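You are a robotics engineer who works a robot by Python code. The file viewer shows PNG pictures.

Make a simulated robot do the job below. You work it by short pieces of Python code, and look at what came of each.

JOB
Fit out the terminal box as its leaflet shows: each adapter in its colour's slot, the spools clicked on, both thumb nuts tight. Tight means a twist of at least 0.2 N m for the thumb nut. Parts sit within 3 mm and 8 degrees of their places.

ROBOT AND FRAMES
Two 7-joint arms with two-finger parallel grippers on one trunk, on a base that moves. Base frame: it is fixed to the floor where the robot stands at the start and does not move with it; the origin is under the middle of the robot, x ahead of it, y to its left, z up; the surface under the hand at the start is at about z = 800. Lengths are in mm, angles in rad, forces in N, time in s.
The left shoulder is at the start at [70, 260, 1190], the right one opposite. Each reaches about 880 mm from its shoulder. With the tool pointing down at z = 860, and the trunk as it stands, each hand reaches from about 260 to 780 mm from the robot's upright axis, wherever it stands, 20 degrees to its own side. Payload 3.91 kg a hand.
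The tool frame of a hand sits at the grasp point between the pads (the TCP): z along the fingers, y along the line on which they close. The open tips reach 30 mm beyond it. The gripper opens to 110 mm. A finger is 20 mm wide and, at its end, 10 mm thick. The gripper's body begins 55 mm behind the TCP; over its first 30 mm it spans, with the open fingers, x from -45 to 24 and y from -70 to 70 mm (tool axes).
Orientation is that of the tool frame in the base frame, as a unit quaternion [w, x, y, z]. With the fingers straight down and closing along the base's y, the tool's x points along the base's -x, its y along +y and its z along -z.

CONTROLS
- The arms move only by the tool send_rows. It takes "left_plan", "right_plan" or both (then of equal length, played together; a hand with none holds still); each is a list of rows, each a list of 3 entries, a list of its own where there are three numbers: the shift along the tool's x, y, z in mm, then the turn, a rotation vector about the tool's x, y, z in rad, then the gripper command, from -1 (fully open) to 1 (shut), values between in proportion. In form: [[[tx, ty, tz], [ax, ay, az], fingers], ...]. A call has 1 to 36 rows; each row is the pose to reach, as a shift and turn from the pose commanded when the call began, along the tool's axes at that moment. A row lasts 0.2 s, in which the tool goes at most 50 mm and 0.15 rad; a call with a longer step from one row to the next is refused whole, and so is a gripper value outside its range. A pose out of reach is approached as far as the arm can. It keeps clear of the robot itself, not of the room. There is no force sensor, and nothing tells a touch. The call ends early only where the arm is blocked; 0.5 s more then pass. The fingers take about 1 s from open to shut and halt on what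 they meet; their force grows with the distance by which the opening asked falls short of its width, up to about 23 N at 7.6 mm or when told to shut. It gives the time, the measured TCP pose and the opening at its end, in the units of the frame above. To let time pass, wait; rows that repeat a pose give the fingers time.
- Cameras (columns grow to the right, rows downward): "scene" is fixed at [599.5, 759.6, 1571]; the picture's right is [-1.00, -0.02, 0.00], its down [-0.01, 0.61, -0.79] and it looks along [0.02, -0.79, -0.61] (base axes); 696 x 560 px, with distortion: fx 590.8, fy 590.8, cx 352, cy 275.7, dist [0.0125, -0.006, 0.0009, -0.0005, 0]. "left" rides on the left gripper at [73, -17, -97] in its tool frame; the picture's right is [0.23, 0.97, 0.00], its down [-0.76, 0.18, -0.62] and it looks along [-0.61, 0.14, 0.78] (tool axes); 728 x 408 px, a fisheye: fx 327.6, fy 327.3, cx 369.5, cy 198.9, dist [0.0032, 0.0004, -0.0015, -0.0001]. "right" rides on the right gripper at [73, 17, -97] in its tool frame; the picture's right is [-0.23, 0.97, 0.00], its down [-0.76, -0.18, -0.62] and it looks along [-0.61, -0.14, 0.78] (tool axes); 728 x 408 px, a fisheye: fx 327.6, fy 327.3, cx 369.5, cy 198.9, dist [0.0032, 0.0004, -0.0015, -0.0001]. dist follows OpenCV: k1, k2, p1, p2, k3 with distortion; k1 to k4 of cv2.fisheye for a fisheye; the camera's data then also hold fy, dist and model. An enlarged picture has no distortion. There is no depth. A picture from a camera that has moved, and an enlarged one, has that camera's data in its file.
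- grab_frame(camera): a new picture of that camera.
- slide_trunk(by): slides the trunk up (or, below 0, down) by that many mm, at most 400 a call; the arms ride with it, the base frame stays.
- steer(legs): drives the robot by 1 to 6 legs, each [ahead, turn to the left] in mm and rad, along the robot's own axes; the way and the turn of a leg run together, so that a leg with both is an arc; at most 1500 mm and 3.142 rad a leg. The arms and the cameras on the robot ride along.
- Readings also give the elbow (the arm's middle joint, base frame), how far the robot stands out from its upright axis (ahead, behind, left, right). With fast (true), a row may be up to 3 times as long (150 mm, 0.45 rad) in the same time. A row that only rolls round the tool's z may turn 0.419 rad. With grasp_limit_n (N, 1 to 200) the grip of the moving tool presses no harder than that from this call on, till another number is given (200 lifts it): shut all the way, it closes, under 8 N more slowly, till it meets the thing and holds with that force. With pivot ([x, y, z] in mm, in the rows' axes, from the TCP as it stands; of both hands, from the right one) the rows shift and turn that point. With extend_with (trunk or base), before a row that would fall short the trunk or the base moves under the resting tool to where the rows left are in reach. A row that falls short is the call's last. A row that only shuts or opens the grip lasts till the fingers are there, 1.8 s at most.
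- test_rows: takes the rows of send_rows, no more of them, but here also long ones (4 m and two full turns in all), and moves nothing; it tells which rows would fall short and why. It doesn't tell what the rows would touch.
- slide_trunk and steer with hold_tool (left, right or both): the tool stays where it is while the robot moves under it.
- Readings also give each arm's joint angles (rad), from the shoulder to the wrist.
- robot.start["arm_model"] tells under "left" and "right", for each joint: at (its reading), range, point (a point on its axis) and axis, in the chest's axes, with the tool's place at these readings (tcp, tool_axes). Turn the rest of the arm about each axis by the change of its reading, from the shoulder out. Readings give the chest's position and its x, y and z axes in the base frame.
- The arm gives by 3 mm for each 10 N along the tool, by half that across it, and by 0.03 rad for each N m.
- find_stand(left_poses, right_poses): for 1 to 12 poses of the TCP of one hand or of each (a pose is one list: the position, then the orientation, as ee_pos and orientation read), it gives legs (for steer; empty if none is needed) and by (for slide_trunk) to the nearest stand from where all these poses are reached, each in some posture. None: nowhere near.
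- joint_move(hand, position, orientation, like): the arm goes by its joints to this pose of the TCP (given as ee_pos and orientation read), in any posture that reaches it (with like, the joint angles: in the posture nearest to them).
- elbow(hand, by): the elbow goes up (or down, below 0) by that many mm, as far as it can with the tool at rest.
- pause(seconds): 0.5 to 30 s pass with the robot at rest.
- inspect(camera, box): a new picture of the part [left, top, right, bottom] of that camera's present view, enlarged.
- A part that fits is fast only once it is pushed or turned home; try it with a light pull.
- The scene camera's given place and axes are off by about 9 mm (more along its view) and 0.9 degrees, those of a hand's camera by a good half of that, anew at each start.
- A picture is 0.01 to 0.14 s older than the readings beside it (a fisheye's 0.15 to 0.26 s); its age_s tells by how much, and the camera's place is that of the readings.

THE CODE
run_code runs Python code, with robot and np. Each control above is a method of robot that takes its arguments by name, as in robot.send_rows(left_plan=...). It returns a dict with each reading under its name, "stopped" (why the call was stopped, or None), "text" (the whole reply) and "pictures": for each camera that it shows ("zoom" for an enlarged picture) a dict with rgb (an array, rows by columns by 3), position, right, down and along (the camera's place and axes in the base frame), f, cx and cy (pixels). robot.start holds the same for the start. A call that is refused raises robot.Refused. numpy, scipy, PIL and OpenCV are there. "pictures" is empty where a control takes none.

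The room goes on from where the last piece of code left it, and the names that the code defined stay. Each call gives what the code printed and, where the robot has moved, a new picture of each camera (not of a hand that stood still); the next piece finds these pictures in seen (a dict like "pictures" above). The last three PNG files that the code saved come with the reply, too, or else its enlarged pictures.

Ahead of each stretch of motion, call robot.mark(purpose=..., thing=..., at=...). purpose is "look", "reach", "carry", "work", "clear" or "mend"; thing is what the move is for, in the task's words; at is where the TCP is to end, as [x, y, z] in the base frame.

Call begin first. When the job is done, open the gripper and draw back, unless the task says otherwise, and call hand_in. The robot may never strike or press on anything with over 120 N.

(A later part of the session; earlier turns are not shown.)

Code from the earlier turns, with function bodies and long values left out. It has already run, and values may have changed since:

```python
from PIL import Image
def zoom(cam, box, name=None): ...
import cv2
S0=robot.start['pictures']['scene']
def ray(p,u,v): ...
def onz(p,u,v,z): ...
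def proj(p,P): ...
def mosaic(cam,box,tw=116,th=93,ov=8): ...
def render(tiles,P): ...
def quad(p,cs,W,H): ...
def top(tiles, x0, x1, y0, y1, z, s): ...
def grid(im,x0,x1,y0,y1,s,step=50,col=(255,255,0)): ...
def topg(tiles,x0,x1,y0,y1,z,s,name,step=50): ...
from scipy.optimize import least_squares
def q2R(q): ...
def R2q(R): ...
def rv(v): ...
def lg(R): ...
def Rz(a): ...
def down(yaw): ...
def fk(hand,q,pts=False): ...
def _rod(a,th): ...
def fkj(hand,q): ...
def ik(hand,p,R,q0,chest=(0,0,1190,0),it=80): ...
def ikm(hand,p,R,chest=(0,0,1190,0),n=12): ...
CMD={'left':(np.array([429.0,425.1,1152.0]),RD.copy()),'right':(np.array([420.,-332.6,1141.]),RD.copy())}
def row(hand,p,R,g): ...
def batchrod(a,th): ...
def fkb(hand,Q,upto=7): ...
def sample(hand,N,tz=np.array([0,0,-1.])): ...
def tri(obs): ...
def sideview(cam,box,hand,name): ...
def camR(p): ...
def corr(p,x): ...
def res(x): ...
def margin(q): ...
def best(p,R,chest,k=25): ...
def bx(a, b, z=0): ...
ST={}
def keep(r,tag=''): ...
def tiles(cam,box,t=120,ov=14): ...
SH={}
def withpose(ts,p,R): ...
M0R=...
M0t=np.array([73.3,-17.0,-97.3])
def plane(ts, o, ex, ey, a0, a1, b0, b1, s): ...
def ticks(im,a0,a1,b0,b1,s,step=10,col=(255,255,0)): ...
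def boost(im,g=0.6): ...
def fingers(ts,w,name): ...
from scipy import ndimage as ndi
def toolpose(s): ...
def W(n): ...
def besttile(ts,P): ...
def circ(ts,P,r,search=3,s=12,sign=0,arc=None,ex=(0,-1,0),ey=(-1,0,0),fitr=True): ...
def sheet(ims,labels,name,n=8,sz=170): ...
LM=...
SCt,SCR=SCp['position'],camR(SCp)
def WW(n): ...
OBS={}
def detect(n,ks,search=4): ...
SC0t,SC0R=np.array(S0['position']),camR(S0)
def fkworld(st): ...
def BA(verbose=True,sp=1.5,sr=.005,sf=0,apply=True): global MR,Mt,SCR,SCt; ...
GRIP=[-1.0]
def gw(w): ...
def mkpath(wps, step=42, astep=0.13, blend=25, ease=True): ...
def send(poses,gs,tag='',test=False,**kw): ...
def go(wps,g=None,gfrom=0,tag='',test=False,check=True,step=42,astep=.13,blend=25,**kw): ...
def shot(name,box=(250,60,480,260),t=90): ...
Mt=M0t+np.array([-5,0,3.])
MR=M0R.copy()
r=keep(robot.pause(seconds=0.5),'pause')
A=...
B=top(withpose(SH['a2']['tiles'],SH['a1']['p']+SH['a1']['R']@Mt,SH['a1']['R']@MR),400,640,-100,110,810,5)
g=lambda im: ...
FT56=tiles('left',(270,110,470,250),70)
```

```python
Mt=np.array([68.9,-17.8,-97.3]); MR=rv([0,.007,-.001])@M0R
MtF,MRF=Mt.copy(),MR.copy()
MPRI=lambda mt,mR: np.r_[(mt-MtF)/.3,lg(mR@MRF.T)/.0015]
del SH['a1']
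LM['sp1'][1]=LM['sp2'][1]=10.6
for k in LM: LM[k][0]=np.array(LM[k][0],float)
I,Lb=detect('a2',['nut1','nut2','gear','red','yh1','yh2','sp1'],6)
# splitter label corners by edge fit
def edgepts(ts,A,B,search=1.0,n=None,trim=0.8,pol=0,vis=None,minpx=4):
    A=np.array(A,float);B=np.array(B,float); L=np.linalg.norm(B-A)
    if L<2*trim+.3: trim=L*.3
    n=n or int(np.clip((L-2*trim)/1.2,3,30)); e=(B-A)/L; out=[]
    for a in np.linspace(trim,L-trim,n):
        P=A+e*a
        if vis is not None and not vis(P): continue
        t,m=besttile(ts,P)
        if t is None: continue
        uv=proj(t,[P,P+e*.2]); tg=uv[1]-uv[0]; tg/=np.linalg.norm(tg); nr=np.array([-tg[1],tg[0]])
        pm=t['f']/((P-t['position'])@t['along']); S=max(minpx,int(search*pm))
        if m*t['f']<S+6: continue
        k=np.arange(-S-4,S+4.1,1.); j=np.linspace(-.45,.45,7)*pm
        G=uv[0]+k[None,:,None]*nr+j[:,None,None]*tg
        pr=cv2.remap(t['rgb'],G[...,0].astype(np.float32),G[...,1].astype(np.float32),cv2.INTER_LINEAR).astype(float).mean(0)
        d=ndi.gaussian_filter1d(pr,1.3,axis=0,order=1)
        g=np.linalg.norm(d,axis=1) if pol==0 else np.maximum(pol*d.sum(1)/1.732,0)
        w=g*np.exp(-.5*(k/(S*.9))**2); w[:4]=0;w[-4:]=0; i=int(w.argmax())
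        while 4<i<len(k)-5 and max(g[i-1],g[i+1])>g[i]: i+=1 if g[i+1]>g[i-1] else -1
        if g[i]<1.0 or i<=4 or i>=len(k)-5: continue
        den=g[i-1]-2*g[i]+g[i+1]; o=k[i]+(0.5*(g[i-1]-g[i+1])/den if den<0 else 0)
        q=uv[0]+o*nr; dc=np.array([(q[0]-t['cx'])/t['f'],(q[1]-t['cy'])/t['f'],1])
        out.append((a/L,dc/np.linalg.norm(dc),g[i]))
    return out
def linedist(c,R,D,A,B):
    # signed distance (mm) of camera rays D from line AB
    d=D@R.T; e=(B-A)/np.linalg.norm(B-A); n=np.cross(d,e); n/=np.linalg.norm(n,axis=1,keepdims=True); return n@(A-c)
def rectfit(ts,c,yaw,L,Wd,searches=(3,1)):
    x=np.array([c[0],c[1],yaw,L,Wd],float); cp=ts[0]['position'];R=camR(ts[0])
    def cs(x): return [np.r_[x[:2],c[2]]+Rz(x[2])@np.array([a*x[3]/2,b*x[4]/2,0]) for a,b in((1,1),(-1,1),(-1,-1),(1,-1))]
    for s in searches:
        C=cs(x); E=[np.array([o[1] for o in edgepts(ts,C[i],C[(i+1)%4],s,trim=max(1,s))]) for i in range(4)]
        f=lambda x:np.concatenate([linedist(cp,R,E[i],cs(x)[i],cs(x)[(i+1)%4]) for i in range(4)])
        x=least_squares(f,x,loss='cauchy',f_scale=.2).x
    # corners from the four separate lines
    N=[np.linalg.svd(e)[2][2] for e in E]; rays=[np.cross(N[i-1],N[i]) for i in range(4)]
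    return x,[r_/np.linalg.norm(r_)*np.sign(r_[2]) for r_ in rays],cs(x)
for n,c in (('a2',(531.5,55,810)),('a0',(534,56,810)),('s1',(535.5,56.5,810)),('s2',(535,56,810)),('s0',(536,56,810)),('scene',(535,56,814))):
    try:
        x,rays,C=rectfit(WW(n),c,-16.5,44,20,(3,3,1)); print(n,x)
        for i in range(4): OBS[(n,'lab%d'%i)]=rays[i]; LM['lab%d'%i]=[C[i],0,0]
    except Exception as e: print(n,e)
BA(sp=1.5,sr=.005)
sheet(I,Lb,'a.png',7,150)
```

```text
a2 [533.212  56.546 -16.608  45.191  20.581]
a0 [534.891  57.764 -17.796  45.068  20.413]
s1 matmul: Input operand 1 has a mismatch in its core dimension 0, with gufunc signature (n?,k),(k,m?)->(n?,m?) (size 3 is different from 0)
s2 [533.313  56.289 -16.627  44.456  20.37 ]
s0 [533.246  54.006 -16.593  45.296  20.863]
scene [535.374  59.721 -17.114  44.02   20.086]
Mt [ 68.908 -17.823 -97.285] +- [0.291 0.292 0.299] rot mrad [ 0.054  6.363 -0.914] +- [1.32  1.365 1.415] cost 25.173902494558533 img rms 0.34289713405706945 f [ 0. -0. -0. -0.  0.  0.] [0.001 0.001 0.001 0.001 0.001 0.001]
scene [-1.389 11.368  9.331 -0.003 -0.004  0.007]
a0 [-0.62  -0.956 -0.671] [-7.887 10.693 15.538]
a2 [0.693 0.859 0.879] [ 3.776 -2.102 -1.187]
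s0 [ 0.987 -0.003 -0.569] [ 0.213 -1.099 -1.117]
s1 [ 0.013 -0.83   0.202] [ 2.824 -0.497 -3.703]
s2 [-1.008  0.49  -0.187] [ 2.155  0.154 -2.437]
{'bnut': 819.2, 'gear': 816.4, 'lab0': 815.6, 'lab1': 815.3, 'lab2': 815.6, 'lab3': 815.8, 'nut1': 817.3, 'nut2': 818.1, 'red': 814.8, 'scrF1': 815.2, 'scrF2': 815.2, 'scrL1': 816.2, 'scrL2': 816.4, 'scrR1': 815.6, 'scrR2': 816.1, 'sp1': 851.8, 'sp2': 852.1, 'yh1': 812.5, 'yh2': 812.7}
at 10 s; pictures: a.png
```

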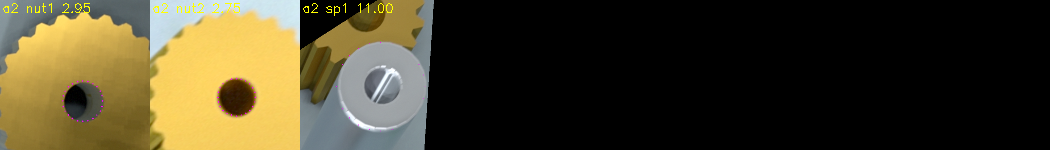

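```python
import inspect as _insp
SIG={'a0':(6,.03),'s1':(2,.005),'s2':(2,.003)}
def BA(verbose=True,only=None):
    global Mt,MR,SCt,SCR
    O={k:v for k,v in OBS.items() if only is None or k[0] in only}
    shots=sorted({n for n,k in O if n!='scene'}); ks=sorted({k for n,k in O}); ns=len(shots)
    si={n:i for i,n in enumerate(shots)}; ki={k:i for i,k in enumerate(ks)}
    by={n:[k for m,k in O if m==n] for n in shots+['scene']}
    D={n:np.array([O[(n,k)] for k in by[n]]) for n in by}; IX={n:[ki[k] for k in by[n]] for n in by}
    SG=np.array([[SIG.get(n,(.6,.0016))[0]]*3+[SIG.get(n,(.6,.0016))[1]]*3 for n in shots]); X0=np.array([LM[k][0] for k in ks])
    def unpack(x): return x[:6],x[6:12],x[12:12+6*ns].reshape(-1,6),x[12+6*ns:].reshape(-1,3)
    def f(x):
        m,sc,ps,X=unpack(x); mt=M0t+m[:3]; mR=rv(m[3:])@M0R; r=[]
        for n in by:
            if n=='scene': c=SC0t+sc[:3]; R=rv(sc[3:])@SC0R
            else:
                s=SH[n]; d=ps[si[n]]; Rt=rv(d[3:])@s['R0']; c=s['p0']+d[:3]+Rt@mt; R=Rt@mR
            V=(X[IX[n]]-c)@R; dist=np.linalg.norm(V,axis=1,keepdims=True)
            r.append((np.cross(V,D[n])/np.hypot(0.04,0.00015*dist)).ravel())
        r+=[(ps/SG).ravel(),sc/([7]*3+[.01]*3),MPRI(mt,mR),((X-X0)/50).ravel()]
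        return np.concatenate(r)
    x0=np.r_[Mt-M0t,lg(MR@M0R.T),SCt-SC0t,lg(SCR@SC0R.T),np.ravel([np.r_[SH[n]['p']-SH[n]['p0'],lg(SH[n]['R']@SH[n]['R0'].T)] for n in shots]),X0.ravel()]
    s=least_squares(f,x0,loss='soft_l1',f_scale=2,x_scale='jac',max_nfev=40); m,sc,ps,X=unpack(s.x)
    Mt=M0t+m[:3]; MR=rv(m[3:])@M0R; SCt=SC0t+sc[:3]; SCR=rv(sc[3:])@SC0R
    for n in shots: SH[n]['p']=SH[n]['p0']+ps[si[n]][:3]; SH[n]['R']=rv(ps[si[n]][3:])@SH[n]['R0']
    for k in ks: LM[k][0]=X[ki[k]]
    sd=np.sqrt(np.diag(np.linalg.inv(s.jac.T@s.jac)))
    print('Mt',Mt,'rot mrad',1e3*m[3:],'cost',round(s.cost,1),'img rms',np.sqrt(np.mean(s.fun[:3*len(O)]**2)))
    if verbose:
        print('scene',sc)
        for n in shots: print(n,ps[si[n]][:3],1e3*ps[si[n]][3:])
        print({k:(round(float(X[ki[k]][2]),1),round(float(sd[12+6*ns+3*ki[k]+2]),1)) for k in ks})
    i=0
    for n in by:
        for k in by[n]:
            e=np.linalg.norm(s.fun[i:i+3]); i+=3
            if e>4: print('out',n,k,round(e,1))
BA()
# adapter model
def boxes_edges(bxs):
    E=[]
    for lo,hi in bxs:
        for ax in range(3):
            o=[i for i in range(3) if i!=ax]
            for a in (lo,hi):
                for b in (lo,hi):
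                    A=np.zeros(3);A[o[0]]=a[o[0]];A[o[1]]=b[o[1]];B=A.copy();A[ax]=lo[ax];B[ax]=hi[ax];E.append((A,B))
    return E
def occluded(P,c,bxs,eps=0.05):
    d=c-P; d=d/np.linalg.norm(d); d=np.where(abs(d)<1e-9,1e-9,d)
    for lo,hi in bxs:
        t1=(np.array(lo)+eps-P)/d;t2=(np.array(hi)-eps-P)/d
        if min(np.maximum(t1,t2))>max(max(np.minimum(t1,t2)),0): return True
    return False
def cb(L,Wd,z0,z1,cx=0,cy=0): return (np.array([cx-L/2,cy-Wd/2,z0]),np.array([cx+L/2,cy+Wd/2,z1]))
def m_adapter(d): # body L,W,H ; flange T,W ; cap L,W,z0,z1
    return [cb(d[0],d[1],0,d[2]),cb(d[3],d[4],0,d[2]),cb(d[5],d[6],d[7],d[8])]
AD=np.array([27,12.6,9.5,2.6,22,39,10,1,8.5])
def fingerboxes(w):
    o=[(np.array([-47,-72,-200.]),np.array([24.5,72,-54.]))]
    for sg in(-1,1):
        for lo,hi in (([-10.6,w/2+.2,-60],[10.6,w/2+11,30.5]),([-10.6,w/2+.2,-60],[10.6,w/2+17,3])):
            lo=np.array(lo,float);hi=np.array(hi,float)
            if sg<0: lo[1],hi[1]=-hi[1],-lo[1]
            o.append((lo,hi))
    return o
def overlay(ts,center,segs,half=28,s=16,vis=None,col=(255,0,255),g=.7):
    # virtual pinhole view toward centre
    c=ts[0]['position'];R=camR(ts[0]); a=np.array(center)-c; dist=np.linalg.norm(a); a/=dist; ex=R[:,0]-a*(R[:,0]@a); ex/=np.linalg.norm(ex); ey=np.cross(a,ex)
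    hx,hy=(half,half) if np.isscalar(half) else half
    im=boost(plane(ts,center,ex,ey,-hx,hx,-hy,hy,s),g).copy()
    for A,B in segs:
        n=max(2,int(np.linalg.norm(B-A)/0.7))
        for t in np.linspace(0,1,n):
            P=A+t*(B-A)
            if vis is None or vis(P):
                v=P-c; k=dist/(v@a); cv2.circle(im,(int(round((v@ex*k+hx)*s)),int(round((v@ey*k+hy)*s))),1,col,-1)
    return im
def objvis(n,bxs,t,R,extra=()):
    if n=='scene': c=SCt; return lambda P: not occluded(R.T@(P-t),R.T@(c-t),bxs)
    s=SH[n]; c=s['p']+s['R']@Mt; fb=fingerboxes(s['st']['left_width'])
    return lambda P: not occluded(R.T@(P-t),R.T@(c-t),bxs) and not occluded(s['R'].T@(P-s['p']),Mt,fb)
def showobj(n,bxs,t,R,half=28,s=14,ctr=None):
    t=np.array(t,float); segs=[(t+R@A,t+R@B) for A,B in boxes_edges(bxs)]
    return overlay(WW(n),t+R@np.array([0,0,5.]) if ctr is None else ctr,segs,half,s,objvis(n,bxs,t,R))
topg(W('a2'),380,640,-110,110,814,5,'a.png',10)
topg(W('a0'),360,640,-110,110,814,5,'b.png',10)
topg(WW('scene'),360,740,-150,110,814,4,'c.png',10)
```

```text
Mt [ 68.829 -17.815 -97.286] rot mrad [ 0.262  8.169 -1.164] cost 43.6 img rms 0.6542642134042643
scene [-1.256 13.101  9.905 -0.003 -0.002  0.009]
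a0 [-1.128 -1.438 -1.191] [-11.685  13.603  17.212]
a2 [-0.078 -0.086  0.297] [ 1.155 -0.124  0.202]
s0 [ 0.203  0.126 -0.359] [-0.32   0.068  0.461]
s1 [-0.076 -1.277  0.147] [ 1.688  0.116 -2.093]
s2 [-1.069  0.181 -0.016] [ 0.837  0.371 -0.859]
{'bnut': (818.5, 0.9), 'gear': (814.7, 0.9), 'lab0': (814.4, 0.9), 'lab1': (814.2, 0.9), 'lab2': (814.5, 0.9), 'lab3': (814.6, 0.9), 'nut1': (816.3, 0.9), 'nut2': (816.8, 0.9), 'red': (812.9, 1.0), 'scrF1': (814.2, 1.0), 'scrF2': (814.0, 1.0), 'scrL1': (814.6, 1.0), 'scrL2': (814.8, 1.0), 'scrR1': (814.5, 0.9), 'scrR2': (814.7, 1.0), 'sp1': (850.5, 0.8), 'sp2': (851.1, 0.9), 'yh1': (810.6, 1.0), 'yh2': (810.9, 1.1)}
out s0 lab2 6.8
at 10 s; pictures: a.png, b.png, c.png
```

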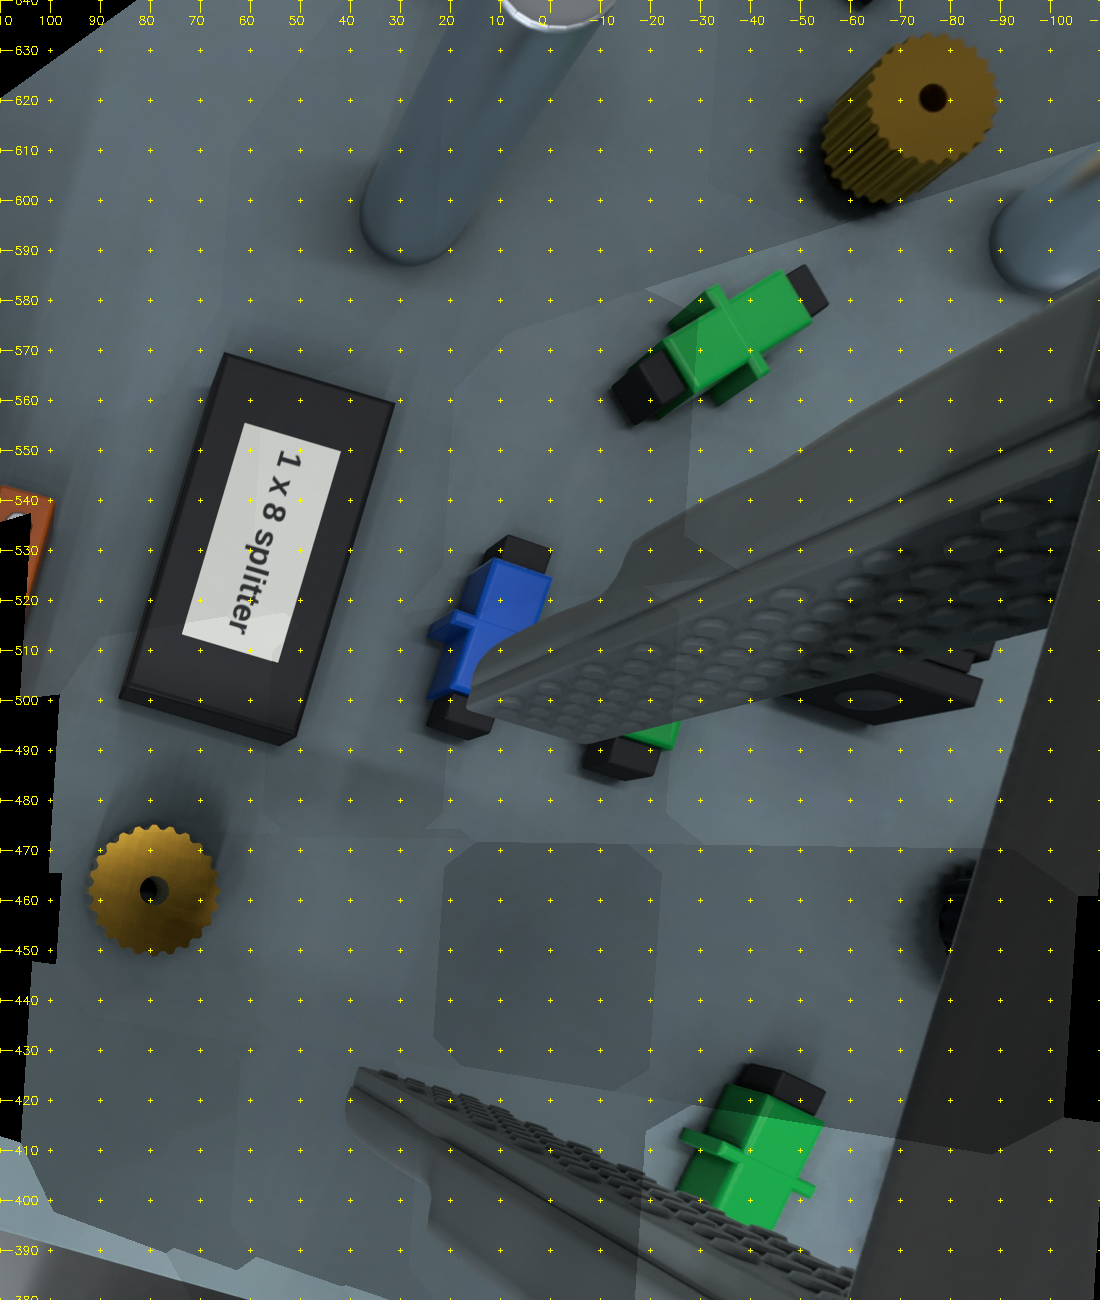

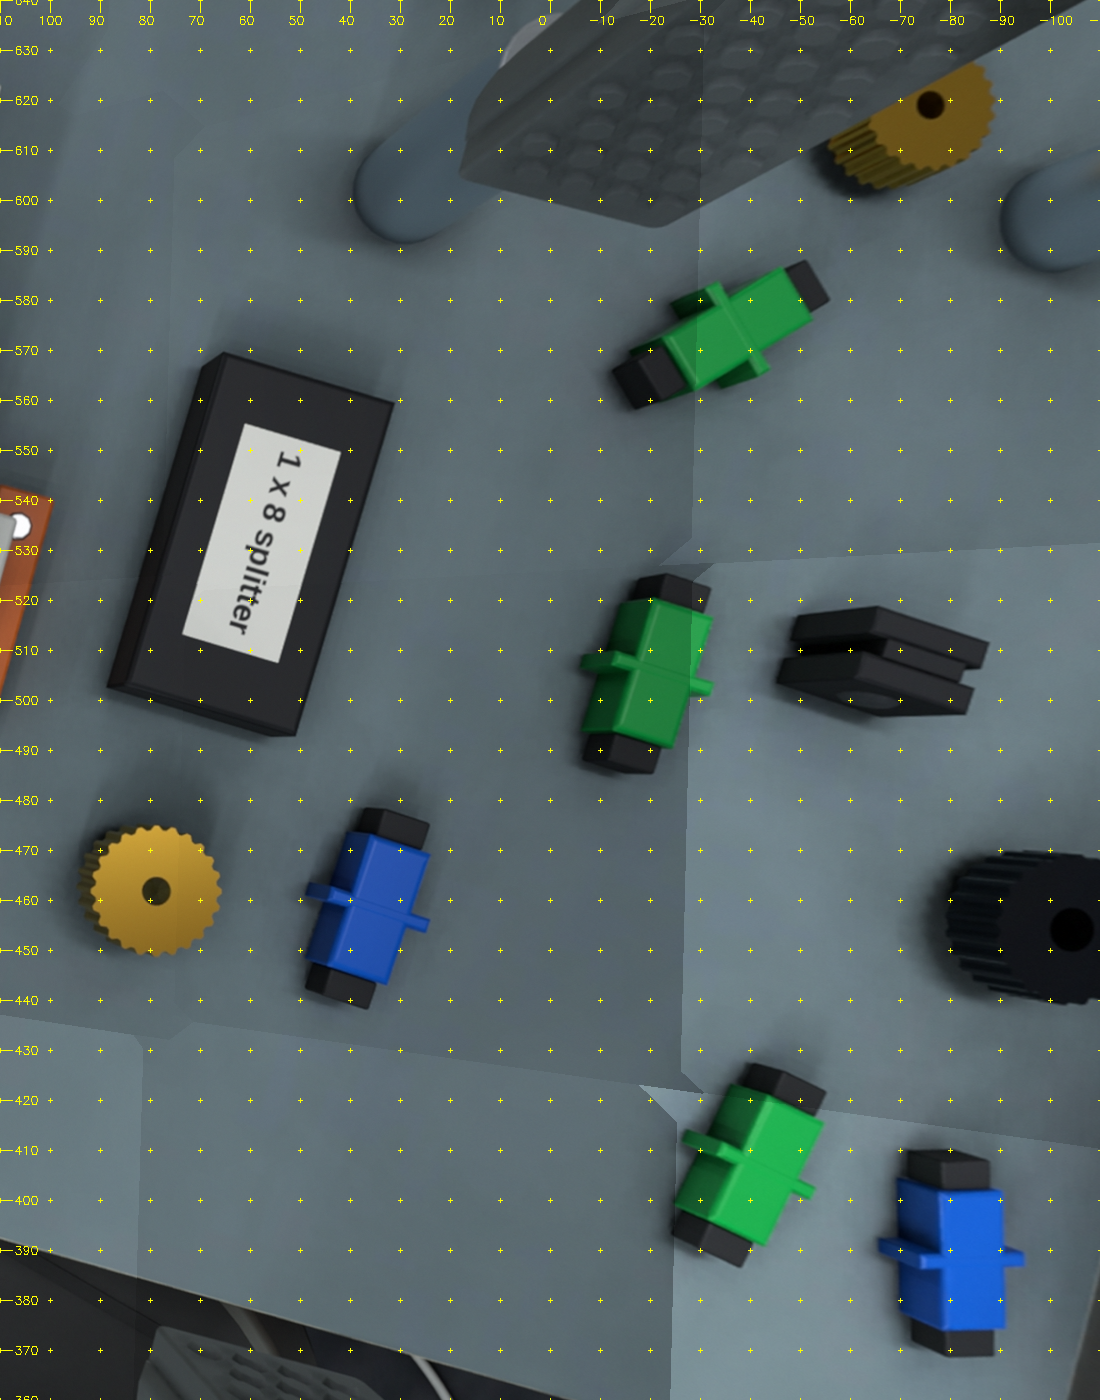

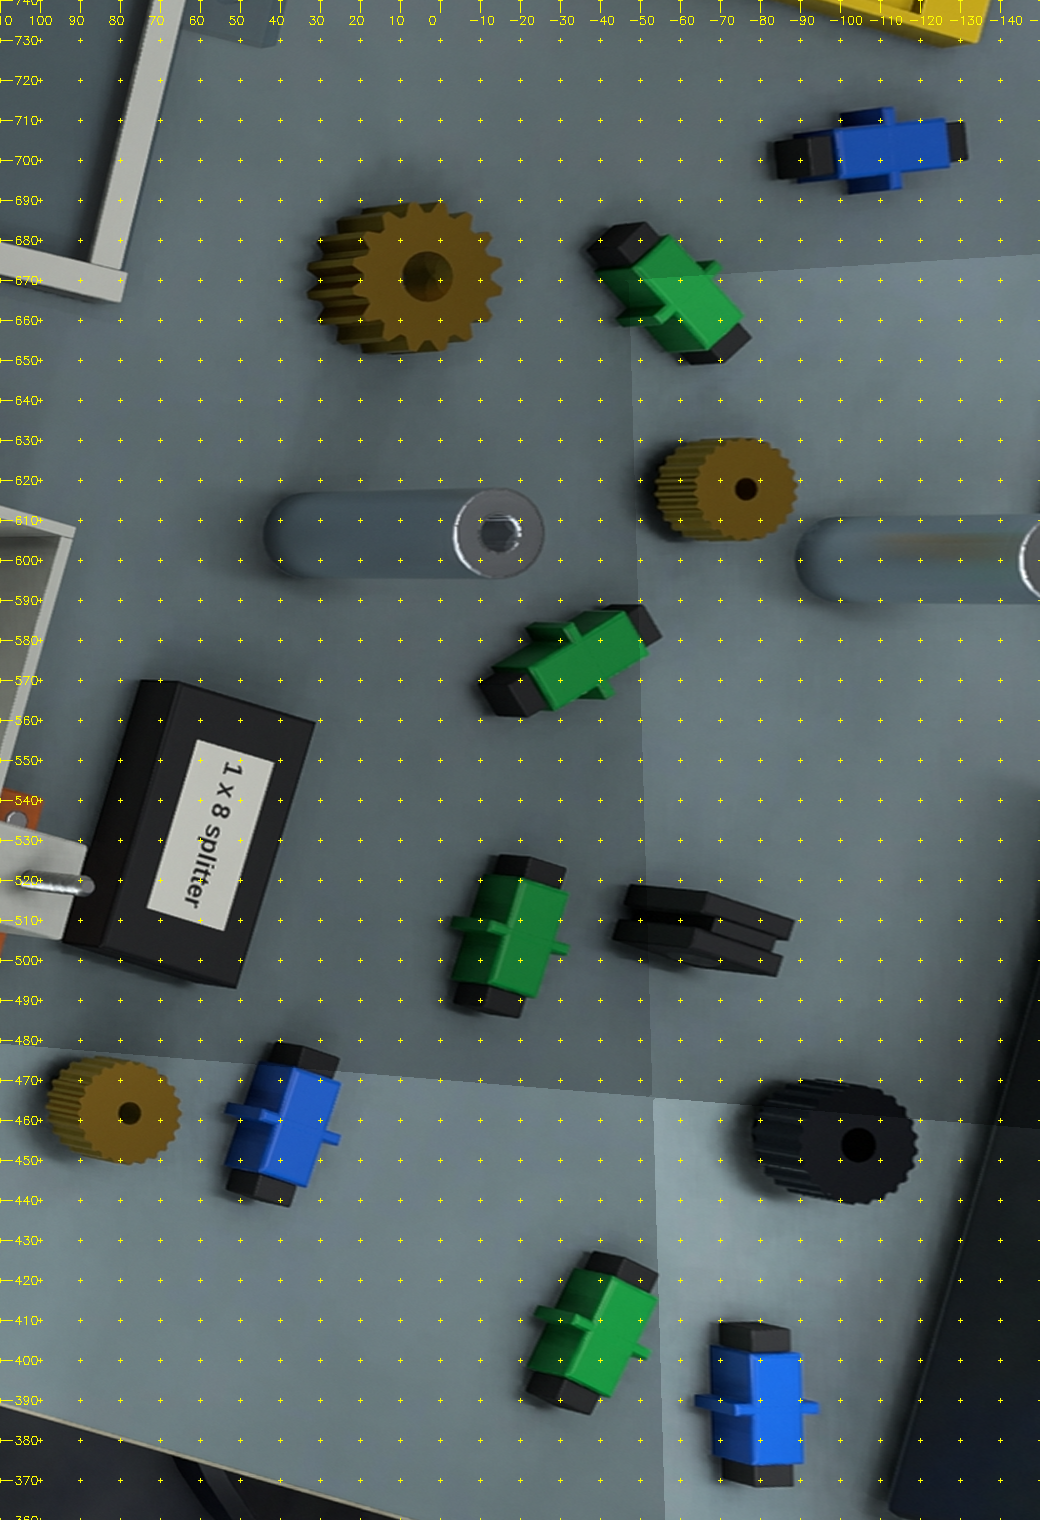

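```python
def campose(n):
    if n=='scene': return SCt,SCR
    s=SH[n]; return s['p']+s['R']@Mt,s['R']@MR
def collect(n,bxs,t,R,search,extra_vis=None,edges=None):
    T=WW(n); v0=objvis(n,bxs,t,R); vis=v0 if extra_vis is None else (lambda P: v0(P) and extra_vis(P)); out=[]
    for i,(A,B) in enumerate(boxes_edges(bxs) if edges is None else edges):
        if np.linalg.norm(B-A)<2: continue
        o=edgepts(T,t+R@A,t+R@B,search,vis=vis,trim=.7)
        if o: out.append((i,np.array([a[1] for a in o]),np.array([min(a[2],8)/8 for a in o])))
    return out
def resid(n,obs,E,t,R,cp=None):
    c,Rc=cp or campose(n)
    return np.concatenate([np.sqrt(w)*linedist(c,Rc,D,t+R@E[i][0],t+R@E[i][1]) for i,D,w in obs]+[np.zeros(0)])
ADP={'G1':[505,-22,-15],'G2':[405.5,-42.5,-24],'G3':[574,-37.5,-62],'B2':[388,-84,-2],'B1':[513.5,9.5,-19],'G4':[667,-62,40],'B3':[703,-113,-86],'B1old':[458,34.5,-19]}
AV={'G1':['a0','scene'],'G2':['a0','a2','scene'],'G3':['a0','a2','scene'],'B2':['a0','scene'],'B1':['a2'],'G4':['scene','a2'],'B3':['scene','s0'],'B1old':['a0','scene']}
ZT=804.0; AD=np.array([28,12.6,10,2.4,20,39,10,1,9.])
for search in (1.2,.8,.6):
    ob={(k,n):collect(n,m_adapter(AD),np.r_[ADP[k][:2],ZT],Rz(ADP[k][2]),search) for k in AV for n in AV[k]}
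    ks=list(ADP)
    def f(x):
        E=boxes_edges(m_adapter(x[1:10])); P=dict(zip(ks,x[10:].reshape(-1,3)))
        return np.concatenate([resid(n,o,E,np.r_[P[k][:2],x[0]],Rz(P[k][2])) for (k,n),o in ob.items()])
    s=least_squares(f,np.r_[ZT,AD,np.ravel([ADP[k] for k in ks])],loss='cauchy',f_scale=.15,max_nfev=15)
    ZT=s.x[0];AD=s.x[1:10];ADP=dict(zip(ks,s.x[10:].reshape(-1,3))); print(ZT,AD,np.median(abs(s.fun)))
print(ADP)
I=[showobj(n,m_adapter(AD),np.r_[ADP[k][:2],ZT],Rz(ADP[k][2]),26,8) for k,n in ob]
sheet(I,[str(k) for k in ob],'a.png',4,400)
```

```text
803.1276350564808 [27.848 12.578  9.65   2.832 20.786 39.614  9.73   0.924  8.647] 0.0892318576433898
803.1130350561684 [27.858 12.589  9.626  2.879 20.808 39.629  9.72   0.943  8.644] 0.0761822802012858
803.1175519030286 [27.858 12.597  9.613  2.886 20.811 39.632  9.715  0.945  8.638] 0.07439377705310352
{'G1': array([505.429, -23.48 , -17.428]), 'G2': array([405.464, -44.24 , -25.976]), 'G3': array([574.771, -38.618, -59.131]), 'B2': array([387.442, -85.625,   1.378]), 'B1': array([513.98 ,   9.003, -19.016]), 'G4': array([667.226, -63.49 ,  42.585]), 'B3': array([ 703.251, -114.468,  -84.023]), 'B1old': array([457.968,  33.669, -18.447])}
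at 10 s; pictures: a.png
```

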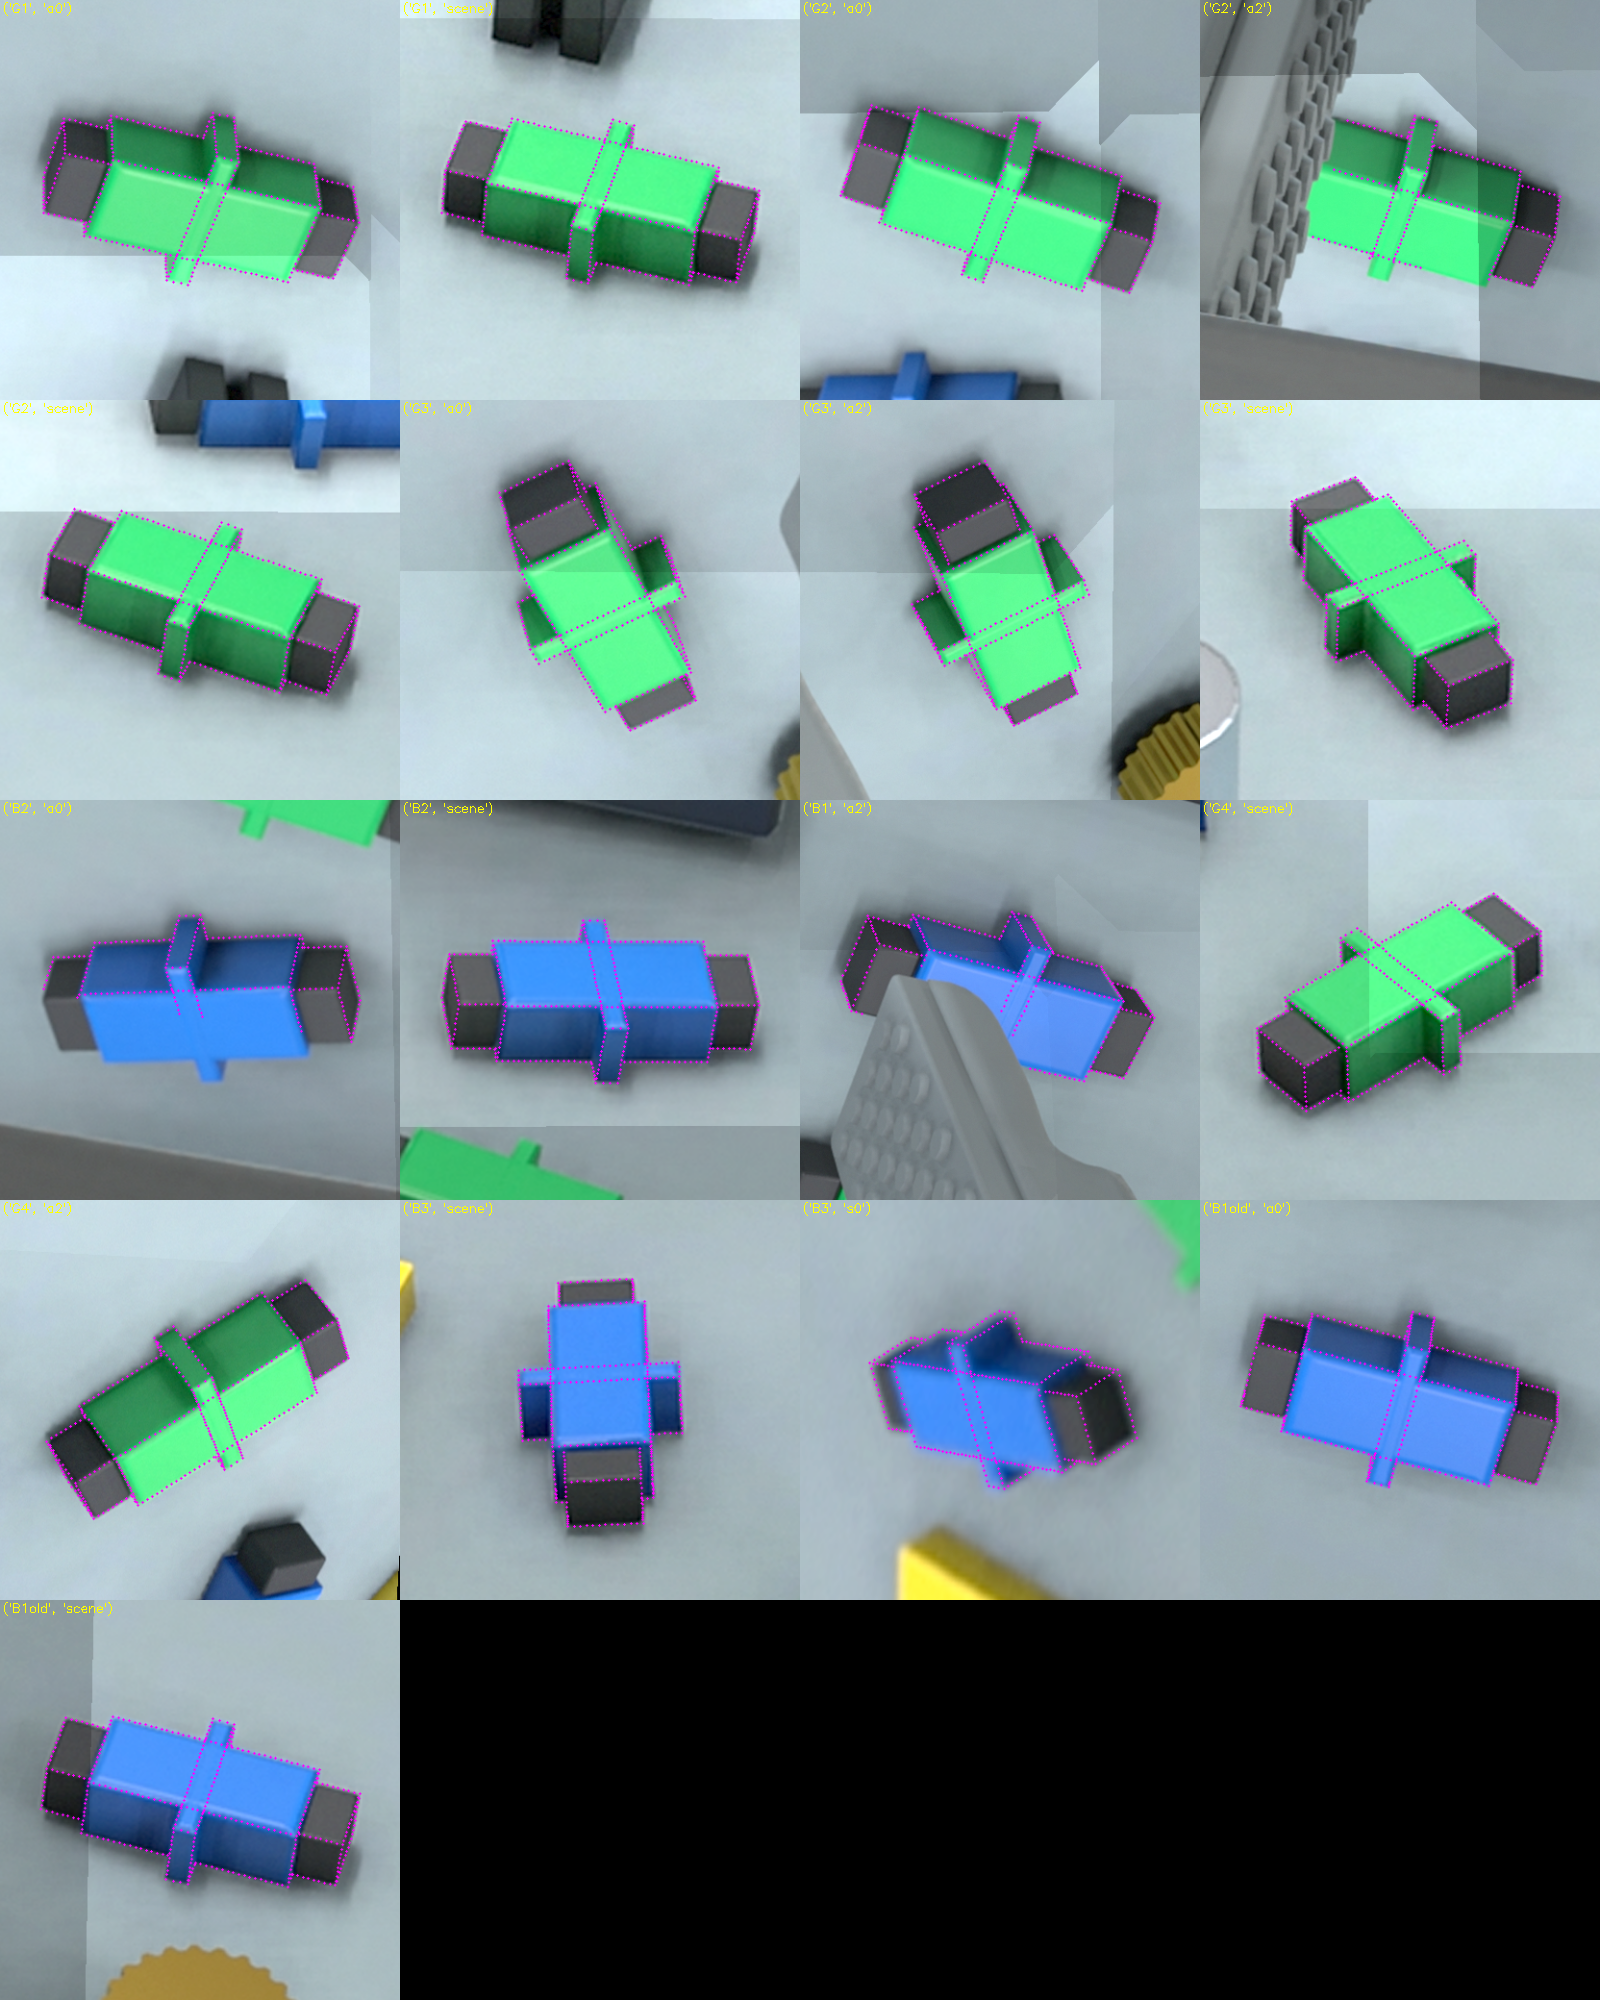

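```python
BX=np.array([556,241,ZT]); BH=-15.9
def m_walls(d):
    D,Wd,H,t=d
    return [cb(t,Wd,0,H,cx=D/2-t/2),cb(t,Wd,0,H,cx=-D/2+t/2),cb(D,t,0,H,cy=Wd/2-t/2),cb(D,t,0,H,cy=-Wd/2+t/2)]
def e_walls(d):
    D,Wd,H,t=d; E=[]
    for o in (0,t):
        a,b=D/2-o,Wd/2-o
        E+=[(np.array([a,-b,H]),np.array([a,b,H])),(np.array([-a,b,H]),np.array([a,b,H])),(np.array([-a,-b,H]),np.array([a,-b,H]))]
        E+=[(np.array([-a,y0,H]),np.array([-a,y1,H])) for y0,y1 in((-106,-88),(-62,-38),(-12,12),(38,62),(88,106))]
    return E
def boxview(n,z,a0=-100,a1=100,b0=-140,b1=140,s=6,step=10):
    # right = -b (to the right), down = -a (toward the robot); labels: a (rows), b (cols) with sign flipped
    R=Rz(BH); im=plane(WW(n),BX+[0,0,z],R@[0,-1,0],R@[-1,0,0],-b1,-b0,-a1,-a0,s); im=boost(im,1.0).copy()
    for b in np.arange(np.ceil(b0/step)*step,b1,step):
        u=int(round((b1-b)*s)); cv2.putText(im,'%g'%b,(u-8,12),0,0.38,(255,255,0),1)
        for a in np.arange(np.ceil(a0/step)*step,a1,step): cv2.drawMarker(im,(u,int(round((a1-a)*s))),(255,0,255),cv2.MARKER_CROSS,4,1)
    for a in np.arange(np.ceil(a0/step)*step,a1,step): cv2.putText(im,'%g'%a,(1,int((a1-a)*s)+4),0,0.38,(255,255,0),1)
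    return im
Image.fromarray(boxview('scene',41)).save('a.png'); Image.fromarray(boxview('s0',41)).save('b.png'); Image.fromarray(boxview('s1',41,a0=-30)).save('c.png')
```

```text
at 10 s; pictures: a.png, b.png, c.png
```

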